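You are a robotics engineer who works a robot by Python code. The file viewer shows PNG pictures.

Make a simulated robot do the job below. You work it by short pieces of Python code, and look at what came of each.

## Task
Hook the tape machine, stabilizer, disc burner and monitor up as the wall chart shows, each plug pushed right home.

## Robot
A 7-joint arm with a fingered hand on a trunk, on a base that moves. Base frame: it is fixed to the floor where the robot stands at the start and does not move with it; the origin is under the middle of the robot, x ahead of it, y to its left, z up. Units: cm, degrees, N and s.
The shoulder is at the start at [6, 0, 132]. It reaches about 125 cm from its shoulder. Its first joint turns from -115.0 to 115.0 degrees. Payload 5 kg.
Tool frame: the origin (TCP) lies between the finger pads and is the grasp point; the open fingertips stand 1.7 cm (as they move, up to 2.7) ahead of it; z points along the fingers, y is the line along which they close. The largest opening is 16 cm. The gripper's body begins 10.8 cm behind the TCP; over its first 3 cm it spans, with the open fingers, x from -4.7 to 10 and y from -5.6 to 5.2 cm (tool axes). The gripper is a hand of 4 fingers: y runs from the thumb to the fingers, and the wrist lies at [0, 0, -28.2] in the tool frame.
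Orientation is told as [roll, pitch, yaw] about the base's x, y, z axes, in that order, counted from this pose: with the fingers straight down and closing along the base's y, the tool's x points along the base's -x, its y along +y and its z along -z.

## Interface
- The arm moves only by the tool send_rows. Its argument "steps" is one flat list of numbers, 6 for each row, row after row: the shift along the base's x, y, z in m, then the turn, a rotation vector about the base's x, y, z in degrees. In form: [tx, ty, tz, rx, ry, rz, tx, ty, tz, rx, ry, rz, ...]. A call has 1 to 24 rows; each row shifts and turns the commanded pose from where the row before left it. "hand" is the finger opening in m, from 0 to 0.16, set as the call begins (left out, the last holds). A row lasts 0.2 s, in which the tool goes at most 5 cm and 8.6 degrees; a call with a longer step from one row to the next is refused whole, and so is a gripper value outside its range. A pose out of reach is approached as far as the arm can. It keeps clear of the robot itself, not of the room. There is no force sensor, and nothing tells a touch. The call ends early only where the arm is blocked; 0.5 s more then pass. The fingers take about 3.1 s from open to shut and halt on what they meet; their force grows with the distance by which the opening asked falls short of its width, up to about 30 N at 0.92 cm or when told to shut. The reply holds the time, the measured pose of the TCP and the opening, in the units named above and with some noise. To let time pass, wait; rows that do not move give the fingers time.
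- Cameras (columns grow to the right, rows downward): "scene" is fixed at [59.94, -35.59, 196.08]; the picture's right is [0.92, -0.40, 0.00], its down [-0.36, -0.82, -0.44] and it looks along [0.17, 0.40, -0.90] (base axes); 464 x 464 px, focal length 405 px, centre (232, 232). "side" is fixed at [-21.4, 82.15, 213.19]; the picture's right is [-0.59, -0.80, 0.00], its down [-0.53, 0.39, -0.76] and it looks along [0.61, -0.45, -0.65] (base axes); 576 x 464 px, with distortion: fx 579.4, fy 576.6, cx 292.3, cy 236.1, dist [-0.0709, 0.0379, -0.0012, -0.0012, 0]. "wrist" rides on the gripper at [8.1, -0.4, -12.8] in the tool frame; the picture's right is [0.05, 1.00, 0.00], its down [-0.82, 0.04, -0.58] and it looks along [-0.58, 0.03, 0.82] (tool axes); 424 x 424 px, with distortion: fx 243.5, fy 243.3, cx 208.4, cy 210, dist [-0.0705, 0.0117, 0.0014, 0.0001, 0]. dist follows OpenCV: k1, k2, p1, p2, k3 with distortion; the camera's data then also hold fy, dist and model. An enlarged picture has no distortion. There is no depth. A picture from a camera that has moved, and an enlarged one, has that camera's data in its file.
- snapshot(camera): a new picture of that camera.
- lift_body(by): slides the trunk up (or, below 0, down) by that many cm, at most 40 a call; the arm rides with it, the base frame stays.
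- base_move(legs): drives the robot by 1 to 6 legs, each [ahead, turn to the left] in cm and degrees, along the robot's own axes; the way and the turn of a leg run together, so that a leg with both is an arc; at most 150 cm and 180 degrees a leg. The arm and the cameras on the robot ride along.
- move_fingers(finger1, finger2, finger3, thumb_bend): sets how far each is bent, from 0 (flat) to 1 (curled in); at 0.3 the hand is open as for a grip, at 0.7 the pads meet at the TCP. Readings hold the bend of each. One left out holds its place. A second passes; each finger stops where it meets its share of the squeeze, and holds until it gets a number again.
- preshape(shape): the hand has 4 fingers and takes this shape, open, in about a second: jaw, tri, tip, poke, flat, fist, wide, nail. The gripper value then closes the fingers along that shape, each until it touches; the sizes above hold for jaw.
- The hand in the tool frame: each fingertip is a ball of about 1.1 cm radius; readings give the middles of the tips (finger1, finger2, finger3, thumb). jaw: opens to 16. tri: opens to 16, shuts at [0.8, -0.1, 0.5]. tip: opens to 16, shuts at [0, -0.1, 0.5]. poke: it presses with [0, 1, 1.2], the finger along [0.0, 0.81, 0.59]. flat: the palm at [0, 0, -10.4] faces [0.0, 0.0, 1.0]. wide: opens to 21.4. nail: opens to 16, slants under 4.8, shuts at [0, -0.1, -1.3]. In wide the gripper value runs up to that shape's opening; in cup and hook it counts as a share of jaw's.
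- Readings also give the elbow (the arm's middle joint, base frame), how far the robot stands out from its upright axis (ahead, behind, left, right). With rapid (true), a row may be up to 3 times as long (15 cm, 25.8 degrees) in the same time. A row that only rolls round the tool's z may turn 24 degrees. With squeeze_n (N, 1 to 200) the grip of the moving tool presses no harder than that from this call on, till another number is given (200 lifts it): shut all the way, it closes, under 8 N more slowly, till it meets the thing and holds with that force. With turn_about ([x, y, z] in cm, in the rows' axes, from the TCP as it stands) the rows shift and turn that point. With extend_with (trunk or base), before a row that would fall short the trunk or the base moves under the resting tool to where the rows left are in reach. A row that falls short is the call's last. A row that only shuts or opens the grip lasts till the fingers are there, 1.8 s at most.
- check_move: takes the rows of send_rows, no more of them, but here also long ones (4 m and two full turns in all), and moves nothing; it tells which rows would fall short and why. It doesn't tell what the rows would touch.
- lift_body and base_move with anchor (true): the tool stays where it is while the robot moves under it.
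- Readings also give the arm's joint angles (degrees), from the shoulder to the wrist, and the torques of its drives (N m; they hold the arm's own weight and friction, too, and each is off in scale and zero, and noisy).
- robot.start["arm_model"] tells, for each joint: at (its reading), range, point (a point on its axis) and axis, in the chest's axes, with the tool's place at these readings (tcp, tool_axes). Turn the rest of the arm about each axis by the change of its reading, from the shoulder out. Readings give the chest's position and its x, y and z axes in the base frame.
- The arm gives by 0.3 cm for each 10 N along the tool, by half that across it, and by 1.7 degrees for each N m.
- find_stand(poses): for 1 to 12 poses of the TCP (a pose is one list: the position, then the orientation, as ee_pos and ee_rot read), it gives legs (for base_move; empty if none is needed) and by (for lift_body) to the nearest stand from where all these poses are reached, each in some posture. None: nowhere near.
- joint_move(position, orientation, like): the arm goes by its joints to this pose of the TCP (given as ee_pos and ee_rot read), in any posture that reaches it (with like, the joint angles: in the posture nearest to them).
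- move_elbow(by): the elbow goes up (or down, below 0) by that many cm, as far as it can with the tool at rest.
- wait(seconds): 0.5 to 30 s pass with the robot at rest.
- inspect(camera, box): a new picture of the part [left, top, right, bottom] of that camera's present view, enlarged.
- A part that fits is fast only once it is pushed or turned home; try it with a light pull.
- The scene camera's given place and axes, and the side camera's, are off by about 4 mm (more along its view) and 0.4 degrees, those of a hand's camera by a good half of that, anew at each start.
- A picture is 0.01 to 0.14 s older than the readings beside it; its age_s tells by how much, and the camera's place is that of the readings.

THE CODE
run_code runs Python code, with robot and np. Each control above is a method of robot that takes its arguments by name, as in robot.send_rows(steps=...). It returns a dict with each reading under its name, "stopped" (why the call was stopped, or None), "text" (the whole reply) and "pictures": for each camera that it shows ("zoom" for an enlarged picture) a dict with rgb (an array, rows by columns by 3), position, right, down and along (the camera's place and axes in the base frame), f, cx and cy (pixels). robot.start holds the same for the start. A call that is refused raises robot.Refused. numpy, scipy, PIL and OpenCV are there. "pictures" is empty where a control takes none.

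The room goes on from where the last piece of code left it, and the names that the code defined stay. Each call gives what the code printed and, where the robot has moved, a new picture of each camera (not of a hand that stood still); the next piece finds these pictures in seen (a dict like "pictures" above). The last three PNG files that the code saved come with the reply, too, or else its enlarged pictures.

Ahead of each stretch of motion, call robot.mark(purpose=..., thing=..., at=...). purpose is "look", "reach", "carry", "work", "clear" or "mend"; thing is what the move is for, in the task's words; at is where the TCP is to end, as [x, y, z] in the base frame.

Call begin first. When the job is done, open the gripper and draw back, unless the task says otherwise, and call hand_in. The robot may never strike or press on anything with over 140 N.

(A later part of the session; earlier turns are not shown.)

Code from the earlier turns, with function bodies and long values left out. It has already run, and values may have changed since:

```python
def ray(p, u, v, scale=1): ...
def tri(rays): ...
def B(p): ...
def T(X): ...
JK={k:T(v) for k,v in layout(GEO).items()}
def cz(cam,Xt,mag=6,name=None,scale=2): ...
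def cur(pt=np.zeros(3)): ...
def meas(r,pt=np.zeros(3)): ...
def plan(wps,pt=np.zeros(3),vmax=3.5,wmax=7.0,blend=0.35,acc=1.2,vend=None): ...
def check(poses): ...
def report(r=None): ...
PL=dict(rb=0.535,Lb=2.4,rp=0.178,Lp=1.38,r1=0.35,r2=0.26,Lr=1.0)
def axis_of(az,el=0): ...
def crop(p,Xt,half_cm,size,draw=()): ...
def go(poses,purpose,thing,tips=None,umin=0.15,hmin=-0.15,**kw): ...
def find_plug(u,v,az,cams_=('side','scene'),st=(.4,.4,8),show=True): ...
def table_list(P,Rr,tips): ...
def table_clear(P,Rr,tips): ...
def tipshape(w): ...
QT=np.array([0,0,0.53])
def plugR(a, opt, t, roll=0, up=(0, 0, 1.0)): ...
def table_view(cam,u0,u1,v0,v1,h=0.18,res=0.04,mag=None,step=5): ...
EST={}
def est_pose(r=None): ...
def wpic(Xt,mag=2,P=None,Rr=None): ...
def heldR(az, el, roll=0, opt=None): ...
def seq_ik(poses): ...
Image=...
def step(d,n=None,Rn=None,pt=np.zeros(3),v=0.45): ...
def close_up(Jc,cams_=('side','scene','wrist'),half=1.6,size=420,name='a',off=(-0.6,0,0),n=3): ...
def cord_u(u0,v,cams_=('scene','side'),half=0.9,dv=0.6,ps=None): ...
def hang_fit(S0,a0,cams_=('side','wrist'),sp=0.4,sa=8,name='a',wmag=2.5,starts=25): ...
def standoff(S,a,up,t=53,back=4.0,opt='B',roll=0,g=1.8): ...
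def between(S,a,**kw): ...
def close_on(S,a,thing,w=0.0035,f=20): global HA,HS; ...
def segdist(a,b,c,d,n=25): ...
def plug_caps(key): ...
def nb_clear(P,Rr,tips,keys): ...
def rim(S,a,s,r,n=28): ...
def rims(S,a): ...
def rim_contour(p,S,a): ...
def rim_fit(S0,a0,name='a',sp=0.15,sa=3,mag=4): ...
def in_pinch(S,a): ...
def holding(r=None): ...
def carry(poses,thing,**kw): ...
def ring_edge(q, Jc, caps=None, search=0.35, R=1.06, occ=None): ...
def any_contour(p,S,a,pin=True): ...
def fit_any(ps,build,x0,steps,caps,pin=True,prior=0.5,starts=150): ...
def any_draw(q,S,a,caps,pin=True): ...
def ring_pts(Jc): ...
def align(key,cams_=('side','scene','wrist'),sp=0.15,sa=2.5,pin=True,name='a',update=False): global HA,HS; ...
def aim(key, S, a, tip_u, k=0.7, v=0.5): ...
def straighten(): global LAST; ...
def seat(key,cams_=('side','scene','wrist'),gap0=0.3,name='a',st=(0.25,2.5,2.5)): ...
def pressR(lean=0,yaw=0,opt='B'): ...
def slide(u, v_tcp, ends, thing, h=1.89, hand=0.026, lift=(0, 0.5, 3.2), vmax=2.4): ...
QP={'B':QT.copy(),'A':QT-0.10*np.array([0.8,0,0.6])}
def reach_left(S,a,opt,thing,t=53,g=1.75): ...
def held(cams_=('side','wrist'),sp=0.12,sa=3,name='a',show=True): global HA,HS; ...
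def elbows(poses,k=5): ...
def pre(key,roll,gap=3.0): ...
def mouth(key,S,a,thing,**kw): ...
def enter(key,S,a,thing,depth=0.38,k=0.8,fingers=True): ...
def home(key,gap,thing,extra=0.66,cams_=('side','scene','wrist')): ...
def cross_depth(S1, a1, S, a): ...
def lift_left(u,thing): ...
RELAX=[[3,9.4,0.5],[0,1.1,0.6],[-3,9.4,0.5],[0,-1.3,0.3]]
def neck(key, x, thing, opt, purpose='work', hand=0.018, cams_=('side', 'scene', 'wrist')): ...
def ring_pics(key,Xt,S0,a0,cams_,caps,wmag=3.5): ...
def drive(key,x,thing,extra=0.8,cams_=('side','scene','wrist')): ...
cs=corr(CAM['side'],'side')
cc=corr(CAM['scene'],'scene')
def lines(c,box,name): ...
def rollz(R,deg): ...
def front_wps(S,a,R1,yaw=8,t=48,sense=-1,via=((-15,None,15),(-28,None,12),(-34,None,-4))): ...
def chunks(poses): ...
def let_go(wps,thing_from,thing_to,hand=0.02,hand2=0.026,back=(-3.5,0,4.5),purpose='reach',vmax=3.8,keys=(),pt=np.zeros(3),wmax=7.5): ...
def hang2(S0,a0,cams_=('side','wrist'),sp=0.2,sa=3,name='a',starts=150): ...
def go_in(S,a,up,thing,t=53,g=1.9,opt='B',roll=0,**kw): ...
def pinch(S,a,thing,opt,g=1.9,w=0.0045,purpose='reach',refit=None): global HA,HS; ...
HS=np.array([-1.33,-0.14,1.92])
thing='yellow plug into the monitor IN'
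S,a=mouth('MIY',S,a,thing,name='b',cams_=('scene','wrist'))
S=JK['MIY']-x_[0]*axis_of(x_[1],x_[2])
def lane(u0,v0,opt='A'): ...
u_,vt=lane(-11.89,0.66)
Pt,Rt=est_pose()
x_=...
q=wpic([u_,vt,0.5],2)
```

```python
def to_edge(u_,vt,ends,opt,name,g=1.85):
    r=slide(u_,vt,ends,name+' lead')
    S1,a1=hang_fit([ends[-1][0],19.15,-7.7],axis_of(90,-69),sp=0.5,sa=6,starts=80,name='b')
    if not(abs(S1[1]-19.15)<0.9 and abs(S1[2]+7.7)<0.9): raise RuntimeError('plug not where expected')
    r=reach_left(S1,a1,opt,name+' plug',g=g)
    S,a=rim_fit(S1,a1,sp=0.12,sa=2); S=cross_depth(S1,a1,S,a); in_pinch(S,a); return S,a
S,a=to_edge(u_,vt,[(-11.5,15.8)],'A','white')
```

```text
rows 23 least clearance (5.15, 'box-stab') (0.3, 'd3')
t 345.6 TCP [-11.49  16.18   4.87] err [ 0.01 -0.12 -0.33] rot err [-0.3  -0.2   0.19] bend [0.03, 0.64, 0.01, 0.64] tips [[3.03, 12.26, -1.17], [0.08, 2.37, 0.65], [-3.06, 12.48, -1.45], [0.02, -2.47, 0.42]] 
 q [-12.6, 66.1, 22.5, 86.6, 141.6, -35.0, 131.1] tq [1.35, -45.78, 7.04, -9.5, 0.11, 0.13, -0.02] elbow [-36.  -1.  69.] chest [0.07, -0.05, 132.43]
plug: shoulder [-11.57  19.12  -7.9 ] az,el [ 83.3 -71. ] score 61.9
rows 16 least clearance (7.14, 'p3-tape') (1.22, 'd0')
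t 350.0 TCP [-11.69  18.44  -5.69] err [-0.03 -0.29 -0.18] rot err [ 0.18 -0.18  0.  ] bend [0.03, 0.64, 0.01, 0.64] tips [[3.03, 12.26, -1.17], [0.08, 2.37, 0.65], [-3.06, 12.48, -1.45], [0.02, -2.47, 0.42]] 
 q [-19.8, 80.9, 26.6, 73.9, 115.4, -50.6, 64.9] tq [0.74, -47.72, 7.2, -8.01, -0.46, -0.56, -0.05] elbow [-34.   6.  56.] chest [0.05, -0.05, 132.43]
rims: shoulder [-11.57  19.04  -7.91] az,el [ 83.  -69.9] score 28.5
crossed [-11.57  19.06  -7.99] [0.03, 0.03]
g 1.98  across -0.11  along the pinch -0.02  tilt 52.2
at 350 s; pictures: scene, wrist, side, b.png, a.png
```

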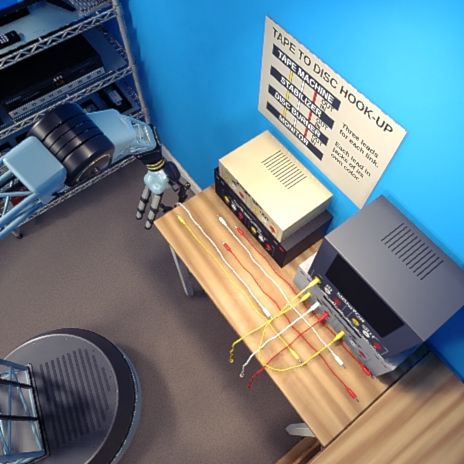

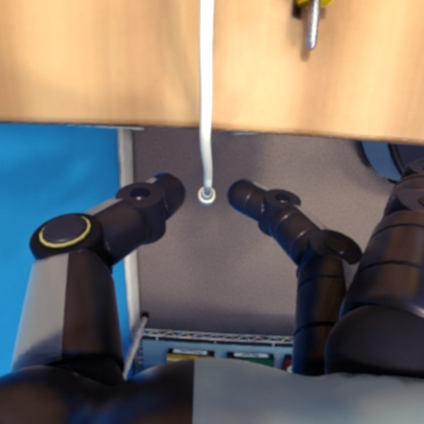

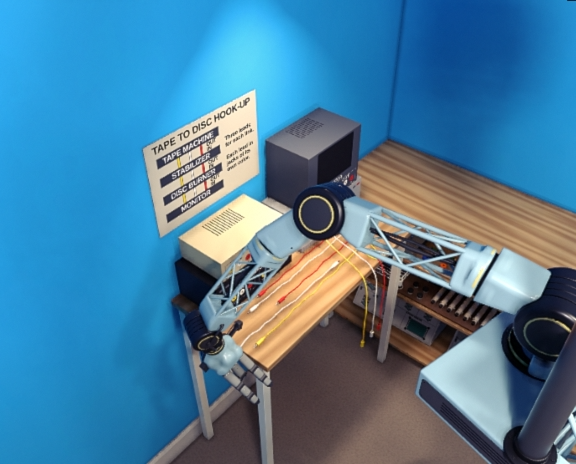

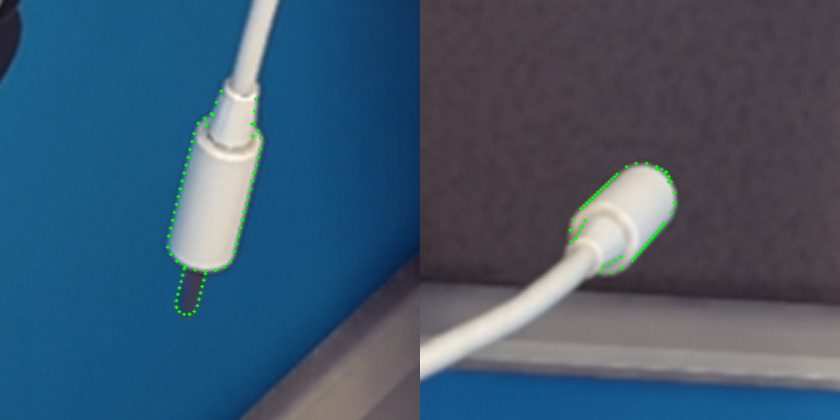

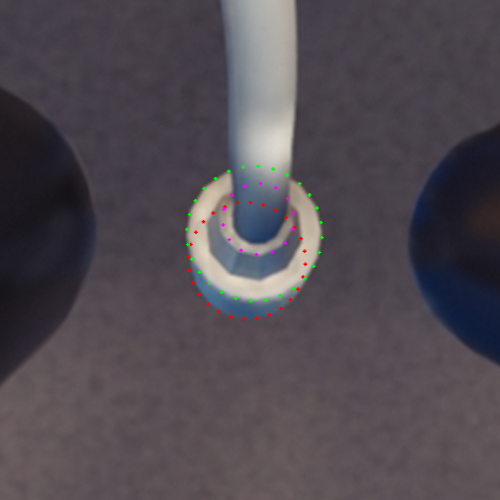

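```python
P,Rr=cur(); print(table_list(EST['P'],Rr,RELAX)[:2])
if table_clear(EST['P'],Rr,RELAX)[0]>0.2:
    r=pinch(S,a,'white plug','A')
    def lift_left(u,thing):
        poses=plan([((u,22,2),heldR(88,-55)),((u,22,14),heldR(80,-25))],pt=QT,vmax=3.2,wmax=6,acc=0.7)
        r=carry(poses,thing); report(r); return held()
    S,a=lift_left(-11.8,'white lead to the disc burner OUT')
    for roll in (25,30,35):
        Rr=heldR(0,0,roll); P=JK['BOW']-Rr@HS
        print(roll,nb_clear(P,Rr,tipshape(2.0),['BOY','BIR','BIW']),nb_clear(P,Rr,RELAX,['BOY','BIR','BIW']),table_list(P,Rr,tipshape(2))[:1])
    im=table_view('scene',-30,2,-66,16,res=0.08); Image.fromarray(im).save('c.png') if not isinstance(im,Image.Image) else im.save('c.png')
```

```text
[(0.72, 'm0'), (0.8, 'd0')]
rows 4 least clearance (9.76, 'p3-tape') (1.22, 'd0')
closed: tips 2.79 apart, width 0.75 [0.22, 0.69, 0.22, 0.68]
rows 12 least clearance (9.36, 'body-stab') (1.02, 'd0')
t 354.8 TCP [-11.73  21.64  14.29] err [ 0.11 -0.12 -0.19] rot err [-0.05 -0.08 -0.1 ] bend [0.27, 0.69, 0.27, 0.68] tips [[3.02, 9.54, 0.47], [-0.04, 1.48, 0.62], [-2.97, 9.45, 0.37], [0.02, -1.5, 0.35]] 
 q [13.6, 71.7, 53.9, 96.1, 128.8, -30.4, 46.0] tq [0.52, -40.95, 16.14, -4.73, 0.43, 0.68, 0.03] elbow [-38. -20.  66.] chest [0.13, 0.04, 132.32]
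held: shoulder [-1.3   0.03  1.94] axis [-0.62 -0.02  0.79] score 28.5 | world [-11.6   23.64  13.25] [ 81.8 -25. ] g 1.91  across -0.15  along the pinch 0.07  tilt 52.0
25 [(np.float64(0.08), 'd1-BOY'), (np.float64(0.92), 'm1-BOY')] [(np.float64(0.14), 'd0-BIR'), (np.float64(0.67), 'd1-BOY')] [(2.67, 'd3')]
30 [(np.float64(0.22), 'd1-BOY'), (np.float64(1.22), 'm1-BOY')] [(np.float64(0.8), 'd1-BOY'), (np.float64(0.92), 'd0-BIR')] [(2.49, 'd3')]
35 [(np.float64(0.36), 'd1-BOY'), (np.float64(1.52), 'm1-BOY')] [(np.float64(0.92), 'd1-BOY'), (np.float64(1.39), 'm1-BOY')] [(2.25, 'm3')]
at 355 s; pictures: scene, wrist, side, a.png, c.png
```

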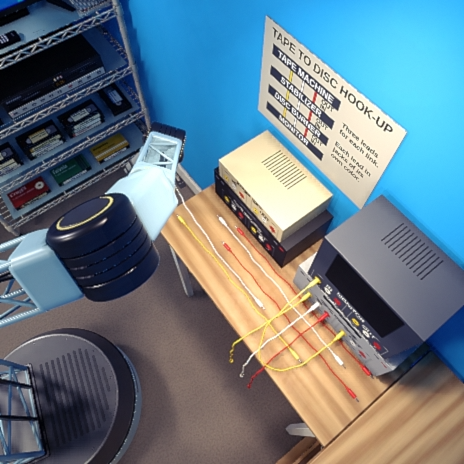

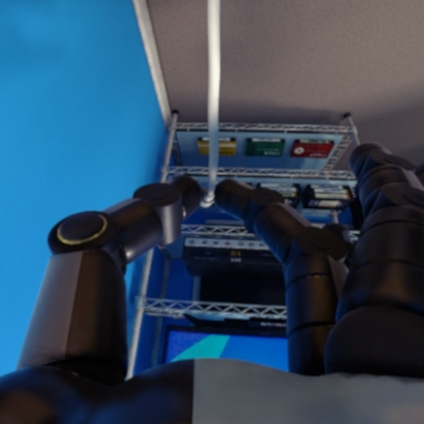

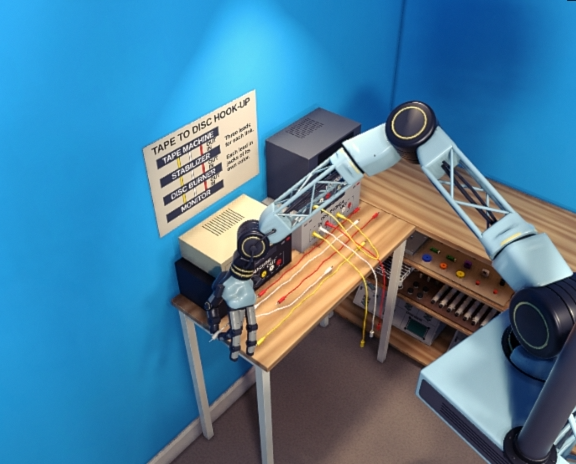

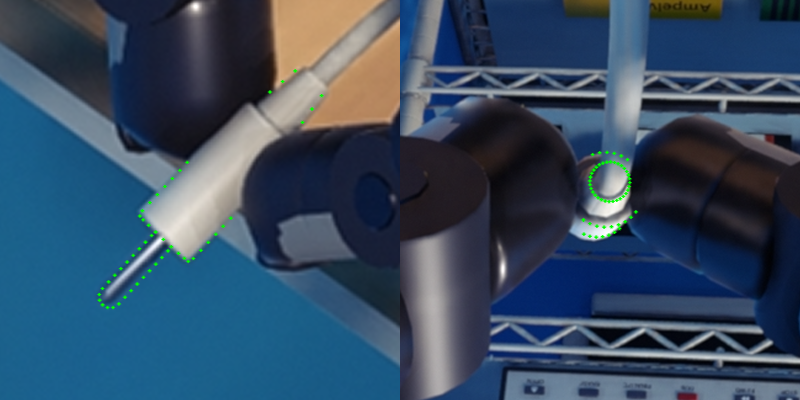

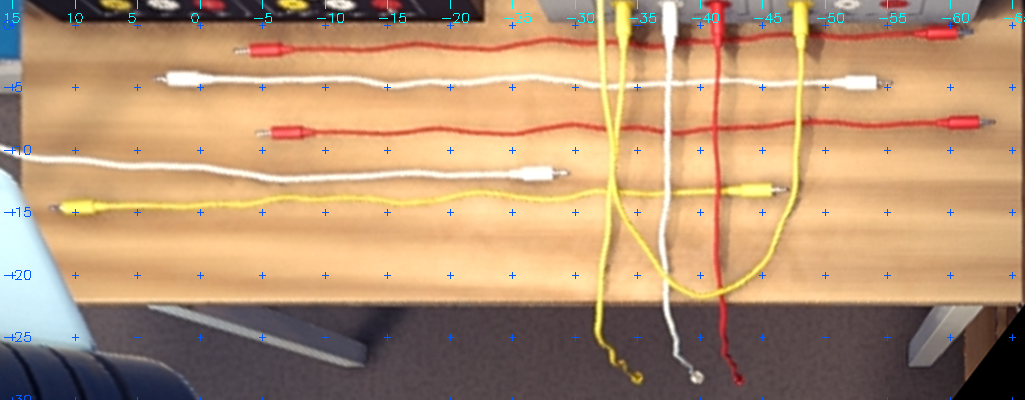

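```python
HS=np.array([-1.27,-0.06,1.94]); HA=np.array([-0.62,-0.04,0.785]); HA/=np.linalg.norm(HA)
Pf,Rf=pre('BOW',33,2.6)
wps=[((-12,20,33),heldR(68,-8)),((-9,-6,54),heldR(25,0)),((-22,-27,58),heldR(5,0)),((-22,-48,55),heldR(0,0)),((-21,-51,24),heldR(0,0,12)),(Pf+[-3,0,2.4],Rf),(Pf,Rf)]
poses=plan(wps,pt=QT,vmax=3.8,wmax=7,acc=0.8); elbows(poses,9)
r=carry(poses,'white lead to the disc burner OUT'); report(r)
S,a=align('BOW',update=True); in_pinch(S,a)
```

```text
[ 14.  71.  55.  97. 129. -30.  46.] 0.0 elbow [-39. -21.  66.]
[ 40.  53.  70. 114. 142. -15.  60.] 0.0 elbow [-55. -32.  81.]
[ 77.  33.  83. 121. 154.  -9.  73.] 0.0 elbow [-79. -29.  93.]
[ 89.  49.  77. 109. 148. -18.  63.] 0.0 elbow [-87. -40.  84.]
[ 79.  84.  65.  93. 143. -17.  53.] 0.0 elbow [-81. -51.  55.]
[ 62. 106.  74.  59. 149. -35.  43.] 0.0 elbow [-67. -47.  37.]
rows 44 least clearance (2.04, 'd2-burner') (2.85, 'm3')
t 366.0 TCP [ -4.85 -51.92   4.97] err [ 0.06 -0.12 -0.2 ] rot err [-0.17  0.03 -0.15] bend [0.27, 0.69, 0.27, 0.68] tips [[3.02, 9.54, 0.47], [-0.02, 1.34, 0.53], [-2.97, 9.45, 0.37], [0.02, -1.5, 0.35]] 
 q [62.4, 107.3, 76.2, 58.2, 145.8, -35.2, 44.8] tq [0.85, -45.6, 15.81, 2.52, 0.98, 0.47, 0.17] elbow [-67. -46.  37.] chest [0.09, 0.01, 132.34]
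wrist ring off [ 0.   -0.18 -0.03] share 0.29 score 0.51
shoulder - jack [-2.5  -0.12 -0.06] (expected [-2.52 -0.17 -0.19] ) tip - jack [-1.12 -0.13 -0.01] az,el [-0.7  2.2] score 39.4 | in hand [-1.35  0.05  1.9 ] [-0.65 -0.03  0.76]
g 1.92  across -0.14  along the pinch 0.10  tilt 49.6
at 368 s; pictures: scene, wrist, side, a.png
```

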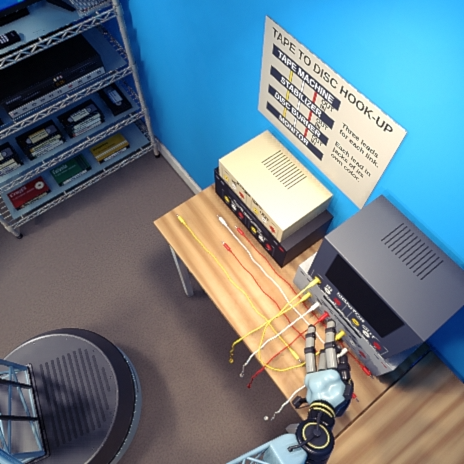

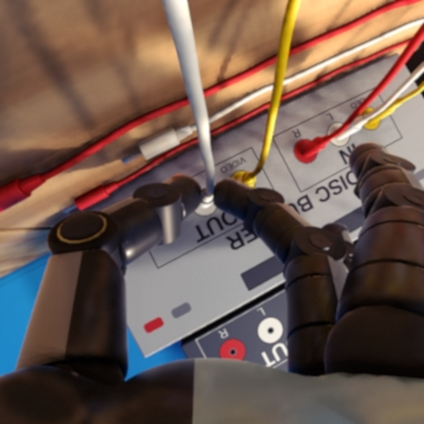

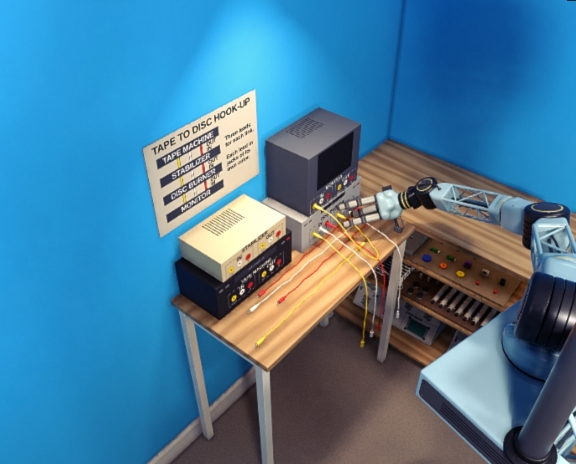

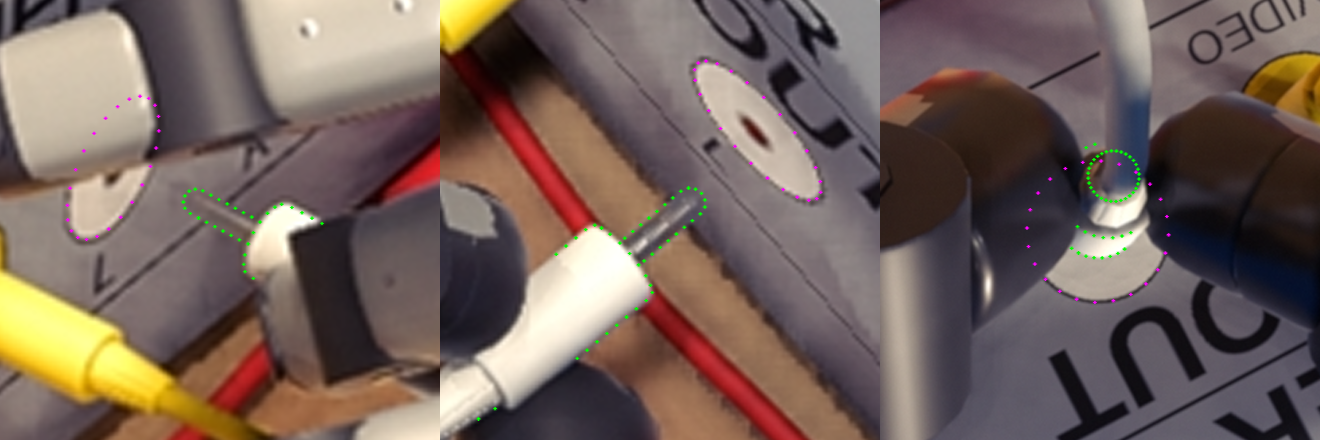

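```python
def enter(key,S,a,thing,depth=0.42,k=0.8,fingers=True,squeeze=True):
    e=S+PL['Lp']*a-JK[key]
    if np.hypot(e[1],e[2])>0.17: raise RuntimeError('too far off the hole: %s'%e)
    P,Rr=cur(); c=np.array([0,-k*e[1],-k*e[2]]); L=depth-e[0]
    r=go([(P+c+[f*L,0,0],Rr) for f in (0.1,0.55,1.0)],'work',thing); lag=(cur()[0]-meas(r)[0])[0]; print('lag %.2f'%lag,'tq',r['joint torques'])
    if lag>0.3: raise RuntimeError('pin meets something')
    if squeeze: P,Rr=cur(); r=go([(P,Rr)]*2,'work',thing,hand=0.0); print('squeezed: tips %.2f apart'%holding(r))
    if fingers:
        r=straighten()
        if max(r['bend'][0],r['bend'][2])>0.09: r=straighten()
    return r
def push_home(key,x,thing,extra=0.75,cams_=('side','scene','wrist')):
    r=go(step([x[0]+extra,0,0.12],n=6),'work',thing,umin=-0.9); report(r)
    x=seat(key,cams_,gap0=0.1,st=(0.3,2,2),name='b'); a=axis_of(x[1],x[2]); in_pinch(JK[key]-x[0]*a,a)
    lag=(cur()[0]-meas(r)[0])[0]
    if x[0]<0.07 and lag>0.5:
        r=go(step([-lag-0.2,0,-0.1],n=3),'work',thing+' (light pull)',umin=-0.9); report(r)
        x=seat(key,cams_,gap0=0.05,st=(0.1,2,2))
    else: print('NOT HOME YET, lag',lag)
    return x
thing='white plug into the disc burner OUT'
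S,a=mouth('BOW',S,a,thing,name='b'); in_pinch(S,a)
r=enter('BOW',S,a,thing)
x_=seat('BOW',gap0=1.05); a=axis_of(x_[1],x_[2]); in_pinch(JK['BOW']-x_[0]*a,a)
```

```text
rows 2 least clearance (1.05, 'd2-burner') (2.92, 'm3')
wrist ring off [ 0.   -0.19  0.11] share 0.26 score 0.56
shoulder - jack [-1.71  0.01 -0.05] (expected [-1.8  -0.01  0.08] ) tip - jack [-0.33  0.   -0.04] az,el [-0.4  0.4] score 40.4 | in hand [-1.31 -0.    2.05] [-0.65 -0.03  0.76]
g 2.01  across -0.02  along the pinch 0.06  tilt 49.7
rows 3 least clearance (0.3, 'd2-burner') (3.01, 'm3')
lag 0.17 tq [-0.4, -47.12, 16.49, 2.5, 1.2, 0.72, 0.11]
rows 2 least clearance (0.3, 'd2-burner') (3.01, 'm3')
squeezed: tips 2.78 apart
bend [0.02, 0.7, 0.03, 0.68] tips apart 2.78 [[3.03, 12.35, -1.25], [0.03, 1.36, 0.43], [-2.99, 12.39, -1.45], [0.03, -1.42, 0.2]]
wrist ring off [ 0.   -0.14  0.01] share 0.24 score 0.55
BOW gap 1.02 az -1.2 el -0.8 score 32.9 | in hand [-1.37 -0.03  1.94] [-0.64 -0.05  0.77]
g 1.95  across -0.16  along the pinch 0.08  tilt 50.3
at 374 s; pictures: scene, wrist, side, b.png, a.png
```

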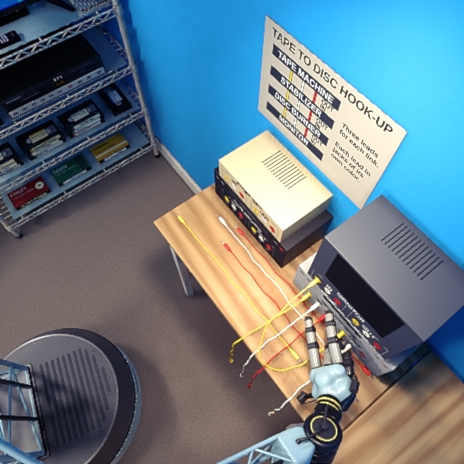

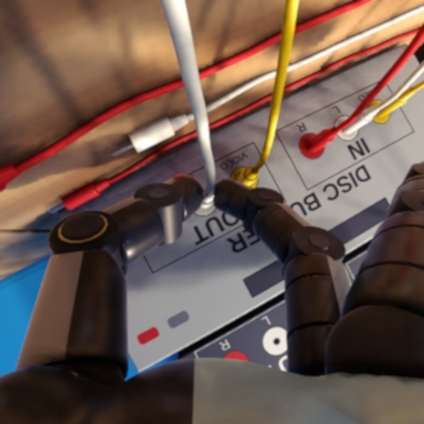

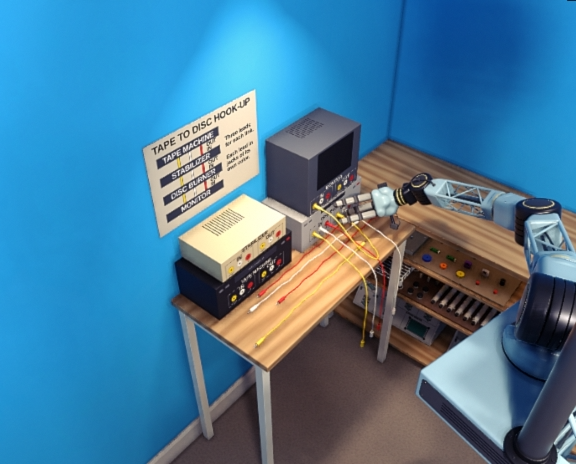

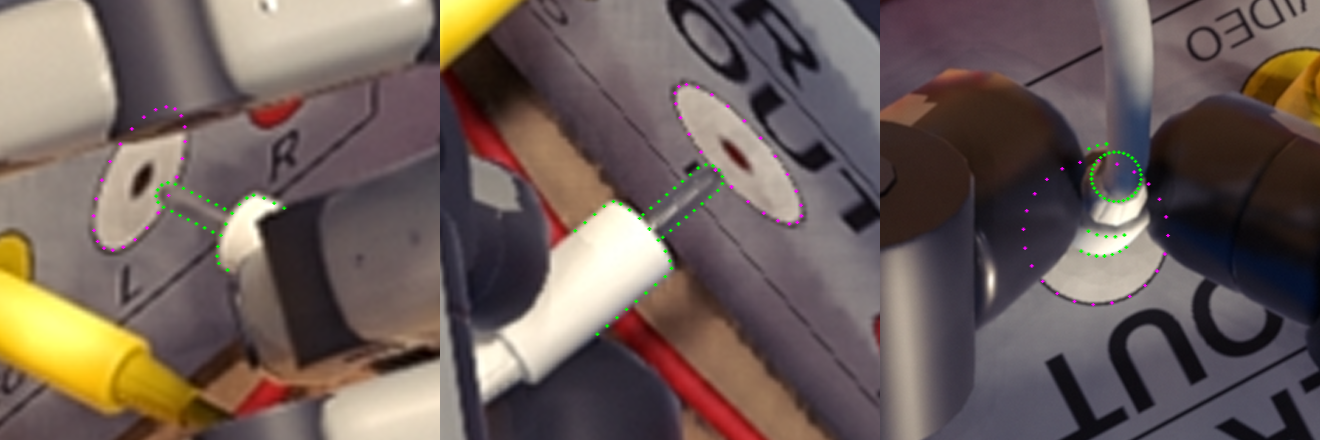

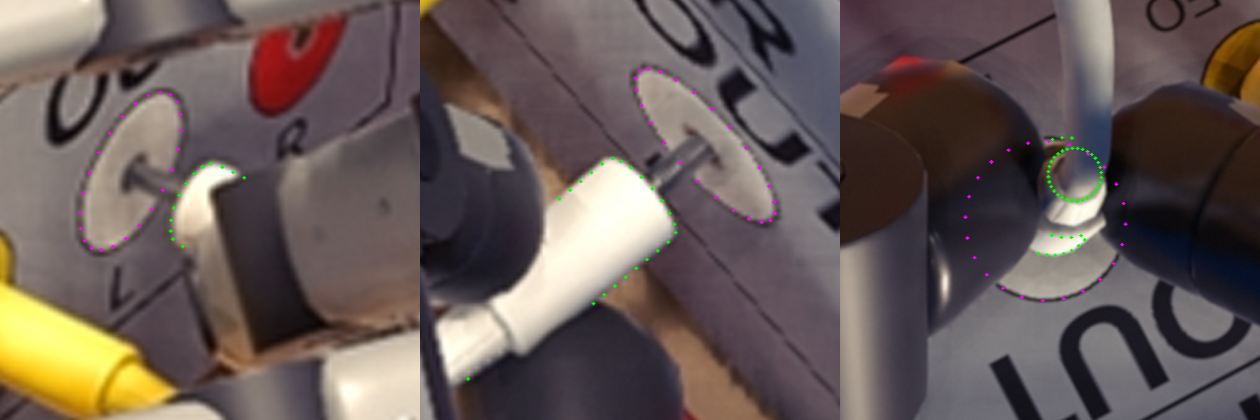

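```python
x_=push_home('BOW',x_,thing,extra=0.65)
X,e=tri([ray(cs,395,312),ray(cc,271,413)]); print(T(X),e)
Image.fromarray(np.hstack([crop(cz(c,[-25,-50,-30],4),[-25,-50,-30],10,450) for c in ('side','scene')])).save('c.png')
```

```text
rows 6 least clearance (0.11, 'd3-burner') (3.09, 'm3')
t 375.7 TCP [ -2.31 -51.88   5.16] err [-0.69 -0.19 -0.26] rot err [ 0.07  0.22 -0.25] bend [0.03, 0.7, 0.01, 0.68] tips [[3.01, 12.06, -1.25], [0.03, 1.36, 0.43], [-2.98, 12.49, -1.68], [0.03, -1.42, 0.2]] 
 q [57.4, 106.0, 75.3, 51.9, 149.0, -37.7, 44.5] tq [-6.65, -51.53, 21.83, 3.07, 2.59, 2.99, 0.09] elbow [-64. -45.  37.] chest [-0.06, 0.08, 132.4]
wrist ring off [ 0.   -0.01 -0.49] share 0.19 score 0.40
BOW gap -0.01 az 1.1 el -0.7 score 20.4 | in hand [-1.24  0.03  1.87] [-0.63 -0.02  0.78]
g 1.82  across -0.13  along the pinch 0.07  tilt 51.3
rows 3 least clearance (0.41, 'd3-burner') (3.09, 'm3')
t 376.7 TCP [ -2.34 -51.89   5.07] err [ 0.17 -0.19 -0.25] rot err [ 0.01  0.25 -0.42] bend [0.03, 0.7, 0.01, 0.68] tips [[3.01, 12.06, -1.25], [0.03, 1.36, 0.43], [-2.98, 12.49, -1.68], [0.03, -1.42, 0.2]] 
 q [58.1, 106.6, 76.4, 52.6, 147.1, -37.6, 45.4] tq [1.47, -48.0, 14.72, 1.47, 1.12, -0.14, -0.02] elbow [-64. -45.  37.] chest [0.06, -0.11, 132.28]
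wrist ring off [ 0.   -0.19 -0.06] share 0.22 score 0.52
BOW gap 0.03 az -1.4 el -1.3 score 30.0 | in hand [-1.39  0.07  1.85] [-0.63 -0.06  0.77]
[-25.4  -52.77 -32.4 ] [0.53, 0.53]
at 377 s; pictures: scene, wrist, side, b.png, a.png, c.png
```

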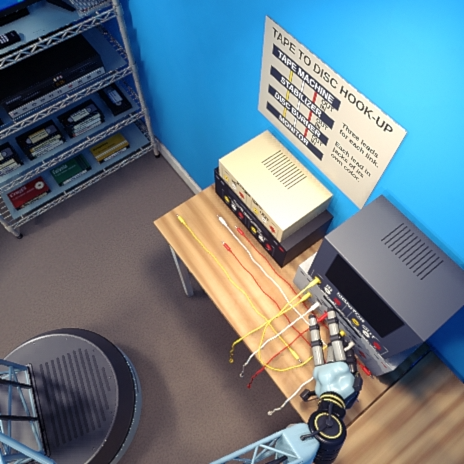

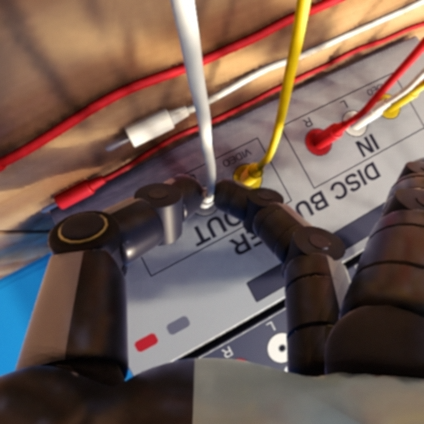

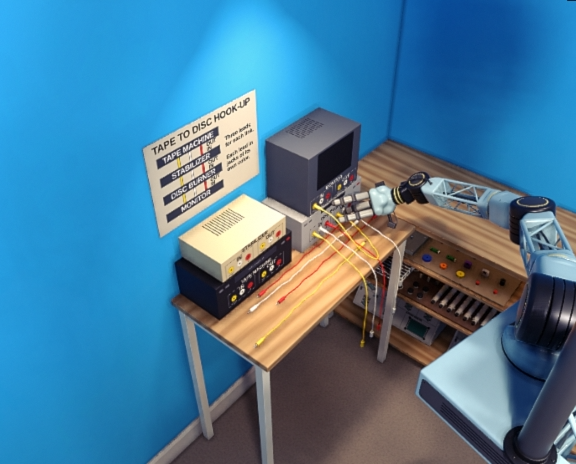

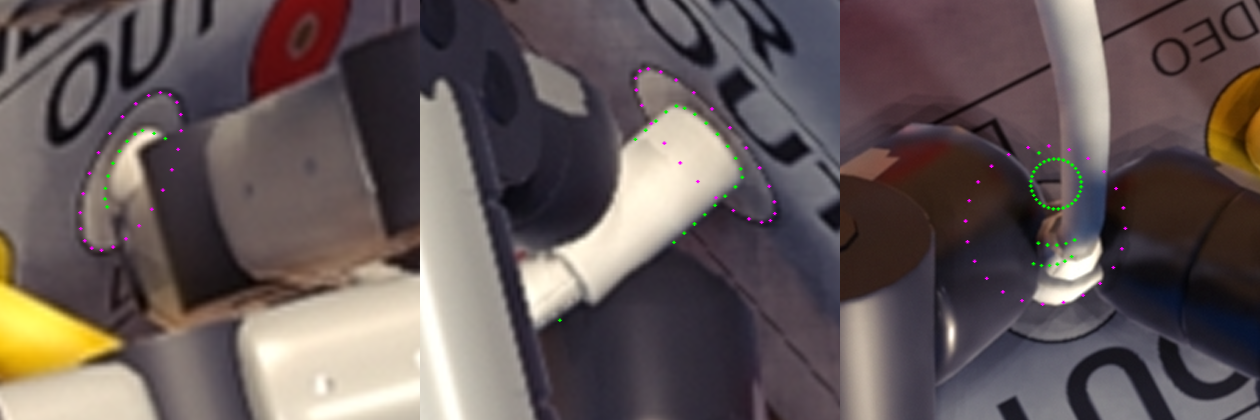

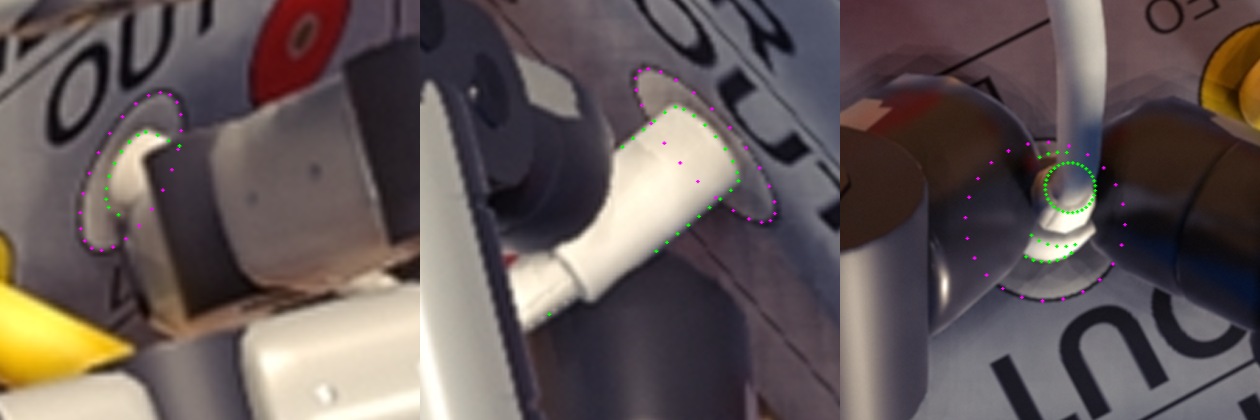

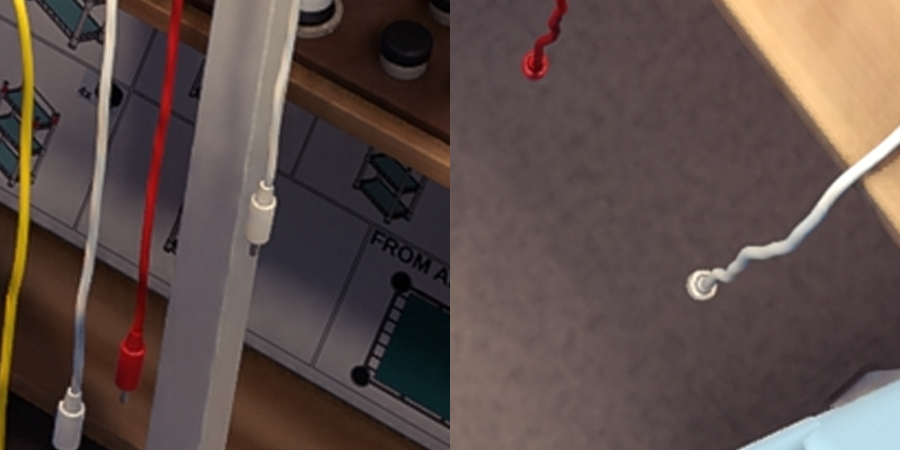

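```python
def to_front(S,a,thing_from,thing_to,yaw=8,t=49,keys=(),back=(-3.2,-1.0,4.0),rolls=(165,100,30),via=None,go_=True):
    up=np.array([-np.cos(np.radians(yaw)),np.sin(np.radians(yaw)),0]); M,Rg=standoff(S,a,up,t,0,'A',0,1.9); M=M-np.array([0,-0.15,-0.2]); Pg=M-4*Rg[:,2]
    Ry=plugR([0,0,-1.],'A',t,0,up=up); P,Rr=cur(QT); v=S[1]
    via=via or [(-13,0.5*(P[1]+v)+0.5,P[2]+10),(-26,v+2,15),(-33,v+3,2)]
    ym=lambda f:plugR([0,0,-1.],'A',t,0,up=(-np.cos(np.radians(yaw*f)),np.sin(np.radians(yaw*f)),0))
    wps=[(p,rollz(ym(f),k)) for p,k,f in zip(via,rolls,(0,0.4,0.9))]+[(Pg+3*up+[0,0,6],Rg),(Pg,Rg),(M,Rg)]
    if not go_:
        poses=plan([(P+np.array(back),Rr)]+wps,pt=QT,vmax=3.8,wmax=7.5,acc=0.9); elbows(poses,6); tp=tipshape(2.6); print(len(poses),min(table_clear(p,R_,tp) for p,R_ in poses),table_clear(*poses[-1],RELAX)); return
    r=let_go(wps,thing_from,thing_to,back=back,keys=keys,pt=QP['A']+[0,-0.1,0]); return r
Sg,ag=hang_fit([-25.6,-52.6,-32.9],[0.0,0.02,-1.0],cams_=('side','scene'),sp=0.35,sa=5,starts=80,name='b')
to_front(Sg,ag,'','',yaw=35,go_=False)
```

```text
plug: shoulder [-25.41 -52.4  -32.4 ] az,el [ -0.  -87.7] score 55.9
[ 59. 106.  76.  55. 147. -37.  46.] 0.0 elbow [-65. -46.  37.]
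[ 65.  81.  56.  84. 133. -17.  56.] 0.0 elbow [-70. -49.  57.]
[ 50.  56.  22. 104. 125.  12.  45.] 0.0 elbow [-62. -40.  77.]
[ 28.  56.  -8. 114. 140.  34.   0.] 0.0 elbow [-51. -31.  76.]
[ 10.  77. -25. 110. 159.  52. -37.] 0.0 elbow [-38. -23.  59.]
[ 34.  98.   2.  80. 164.  41. -88.] 1.08 elbow [-50. -38.  41.]
[ 35. 104.   5.  69. 164.  35. -90.] 0.79 elbow [-51. -37.  36.]
34 (1.96, 'd0') (3.66, 'd0')
at 377 s; pictures: b.png
```

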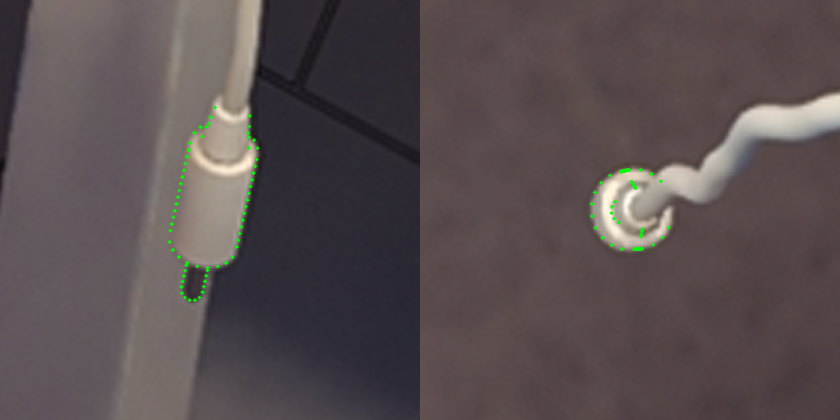

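```python
def front_path(S,a,yaw=8,t=49,back=(-3.2,-1.0,4.0),rolls=(165,100,30),via=None):
    up=np.array([-np.cos(np.radians(yaw)),np.sin(np.radians(yaw)),0]); M,Rg=standoff(S,a,up,t,0,'A',0,1.9); M=M-np.array([0,-0.15,-0.2]); Pg=M-4*Rg[:,2]
    P,Rr=cur(QT); v=S[1]
    via=via or [(-13,0.5*(P[1]+v)+0.5,P[2]+10),(-26,v+2,15),(-33,v+3,2)]
    ym=lambda f:plugR([0,0,-1.],'A',t,0,up=(-np.cos(np.radians(yaw*f)),np.sin(np.radians(yaw*f)),0))
    wps=[(p,rollz(ym(f),k)) for p,k,f in zip(via,rolls,(0,0.4,0.9))]+[(Pg+3*up+[0,0,6],Rg),(Pg,Rg),(M,Rg)]
    return wps,plan([(P+np.array(back),Rr)]+wps,pt=QT,vmax=3.8,wmax=7.5,acc=0.9),up
for yaw in (35,28,22):
    wps,poses,up=front_path(Sg,ag,yaw); tp=tipshape(2.6)
    print(yaw,min(table_clear(p,R_,tp) for p,R_ in poses[10:]),seq_ik(poses)[-1]); print(check(poses[1::2]+[poses[-1]]))
```

```text
35 (1.96, 'd0') (array([ 35., 104.,   5.,  69., 164.,  35., -90.]), np.float64(0.79))
would fall short: row 16 (row 16: the arm would meet the robot's body; short by 1.4 cm and 0.0 degrees; another posture of the arm reaches the last pose; with extend_with the robot looks for a place from which the rows are in reach)
fingertips at the last pose, as now bent (base frame): [[70.5, -47.5, 52.6], [73.4, -37.0, 49.6], [66.0, -46.1, 48.8], [74.3, -34.4, 49.8]]
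28 (1.26, 'd0') (array([ 14., 108., -24.,  68., 162.,  43., -55.]), np.float64(0.0))
every row is in reach
fingertips at the last pose, as now bent (base frame): [[72.0, -47.8, 52.7], [73.6, -37.0, 49.6], [67.4, -47.0, 48.9], [74.1, -34.4, 49.8]]
22 (0.8, 'd0') (array([ 19., 107., -20.,  67., 154.,  44., -59.]), np.float64(0.0))
every row is in reach
fingertips at the last pose, as now bent (base frame): [[73.2, -48.0, 52.7], [73.7, -37.1, 49.6], [68.6, -47.7, 48.9], [73.9, -34.4, 49.8]]
at 377 s; pictures: scene, wrist, side
```

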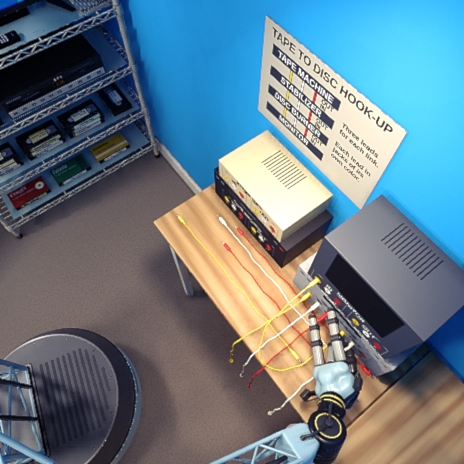

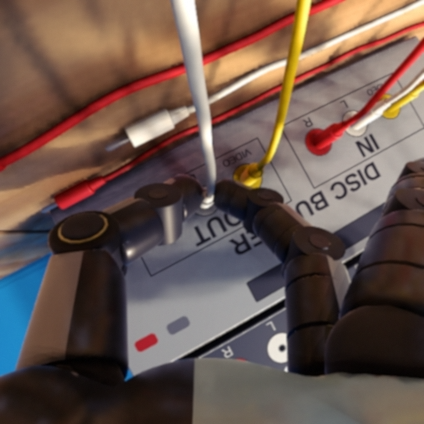

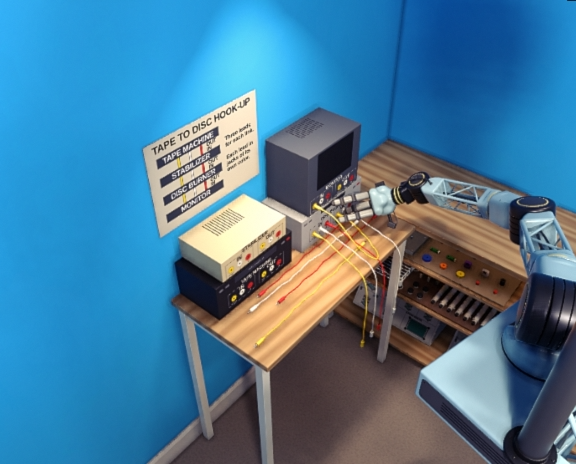

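```python
wps,poses,up=front_path(Sg,ag,25)
r=let_go(wps,'white plug','free white plug',back=(-3.2,-1.3,4.0),keys=('BOY','BIR','BIW'),pt=QP['A']+[0,-0.1,0])
S,a=rim_fit(Sg,ag,sp=0.2,sa=2); in_pinch(S,a)
```

```text
rows 35 units (2.28, 'd3-burner') table (0.9, 'd0') plugs (np.float64(0.84), 'd1-BOY')
opened to 2.06 [0.02, 0.65, 0.01, 0.65]
t 386.1 TCP [-25.82 -52.11 -30.17] err [-0.01  0.11 -0.27] rot err [0.25 0.04 0.39] bend [0.02, 0.63, 0.01, 0.64] tips [[3.01, 12.43, -1.49], [-0.04, 2.38, 0.72], [-3.04, 12.54, -1.5], [-0.03, -2.57, 0.44]] 
 q [14.6, 108.6, -25.2, 66.9, 158.4, 44.1, -53.4] tq [0.4, -42.33, -6.48, -3.65, 0.56, 1.32, -0.18] elbow [-43. -25.  32.] chest [-0.03, -0.02, 132.22]
rims: shoulder [-25.5  -52.4  -32.42] az,el [-11.7 -88. ] score 25.8
g 1.89  across -0.02  along the pinch 0.13  tilt 49.1
at 386 s; pictures: scene, wrist, side, a.png
```

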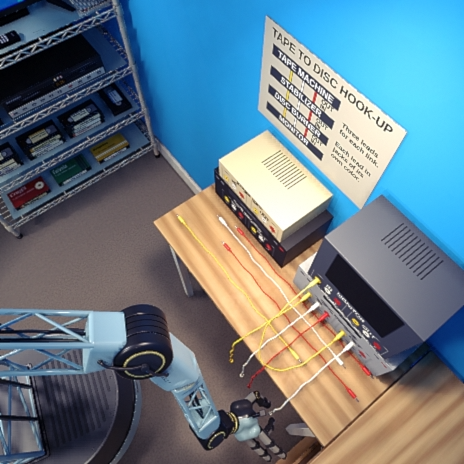

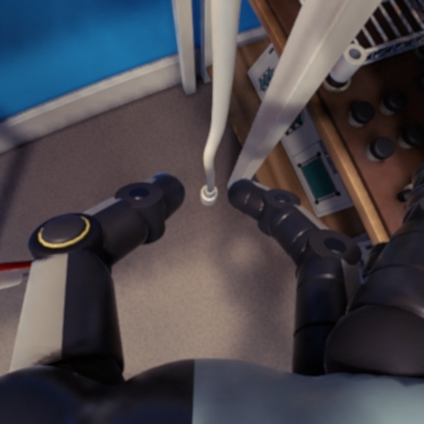

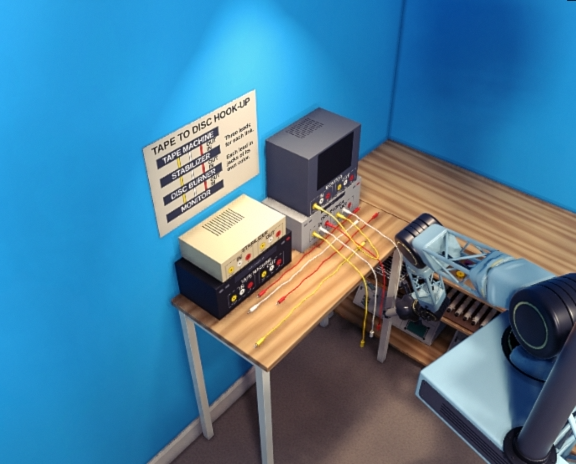

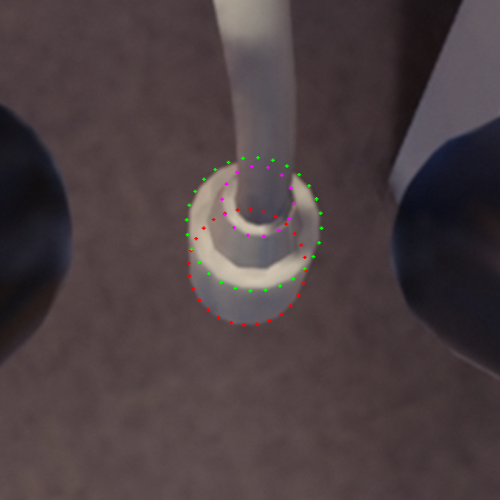

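```python
r=pinch(S,a,'free white plug','A')
S,a=held(cams_=('wrist',),sp=0.08,sa=2,name='b')
def up_path(key,roll,yaw0,v0,gap=2.6,t=49):
    Pf,Rf=pre(key,roll,gap); ym=lambda f:plugR([0,0,-1.],'A',t,0,up=(-np.cos(np.radians(yaw0*f)),np.sin(np.radians(yaw0*f)),0)); v1=Pf[1]
    wps=[((-35,v0+1.5,-21),rollz(ym(0.7),12)),((-40,0.85*v0+0.15*v1,-2),rollz(ym(0.2),65)),((-32,0.5*(v0+v1),17),rollz(ym(0),135)),(Pf+[-7,-0.7,3.0],Rf),(Pf,Rf)]
    return plan(wps,pt=QT,vmax=3.6,wmax=7.5,acc=0.8)
if holding()>2.6:
    poses=up_path('MIW',33,25,-52); elbows(poses,8)
    print(min(nb_clear(p,R_,RELAX,['MIY'])[0] for p,R_ in poses[-8:]))
    r=carry(poses,'white lead to the monitor IN'); report(r)
    S,a=align('MIW',update=True); in_pinch(S,a)
```

```text
rows 4 least clearance (29.91, 'cam-burner') (0.87, 'd0')
closed: tips 2.85 apart, width 0.91 [0.23, 0.7, 0.22, 0.68]
held: shoulder [-1.34 -0.15  1.89] axis [-0.65 -0.04  0.76] score 7.5 | world [-25.45 -52.1  -32.45] [ 36.5 -86. ] g 1.91  across -0.13  along the pinch -0.06  tilt 49.1
[ 14. 107. -25.  69. 159.  45. -53.] 0.0 elbow [-42. -25.  34.]
[ 24.  83. -22. 103. 136.  58. -29.] 0.0 elbow [-44. -33.  54.]
[ 34.  57. -11. 117. 118.  45.  31.] 0.0 elbow [-54. -35.  76.]
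[ 36.  51.   1. 109.  92.  39. 116.] 0.0 elbow [-56. -33.  80.]
[ 30.  63.   6.  87.  89.  45. 163.] 0.0 elbow [-49. -33.  71.]
[ 30.  64.   6.  86.  88.  45. 164.] 0.0 elbow [-49. -33.  70.]
(np.float64(1.24), 'd1-MIY')
rows 34 least clearance (2.1, 'd2-monitor') (2.71, 'd0')
t 395.8 TCP [ -4.95 -38.11  17.02] err [-0.04  0.06 -0.16] rot err [-0.18 -0.17 -0.14] bend [0.27, 0.69, 0.27, 0.68] tips [[3.01, 9.52, 0.54], [0.0, 1.25, 0.48], [-3.03, 9.5, 0.44], [-0.07, -1.6, 0.28]] 
 q [31.2, 64.3, 8.1, 86.3, 87.4, 43.9, 163.2] tq [1.35, -46.97, 4.29, -10.39, 0.69, 1.61, 0.09] elbow [-49. -34.  70.] chest [-0.03, 0.02, 132.35]
wrist ring off [ 0.   -0.16  0.04] share 0.35 score 0.62
shoulder - jack [-2.49  0.17 -0.14] (expected [-2.61  0.02 -0.12] ) tip - jack [-1.11  0.14 -0.1 ] az,el [-1.3  1.6] score 46.1 | in hand [-1.36 -0.02  2.04] [-0.68 -0.05  0.73]
g 2.03  across 0.03  along the pinch 0.08  tilt 47.2
at 396 s; pictures: scene, wrist, side, b.png, a.png
```

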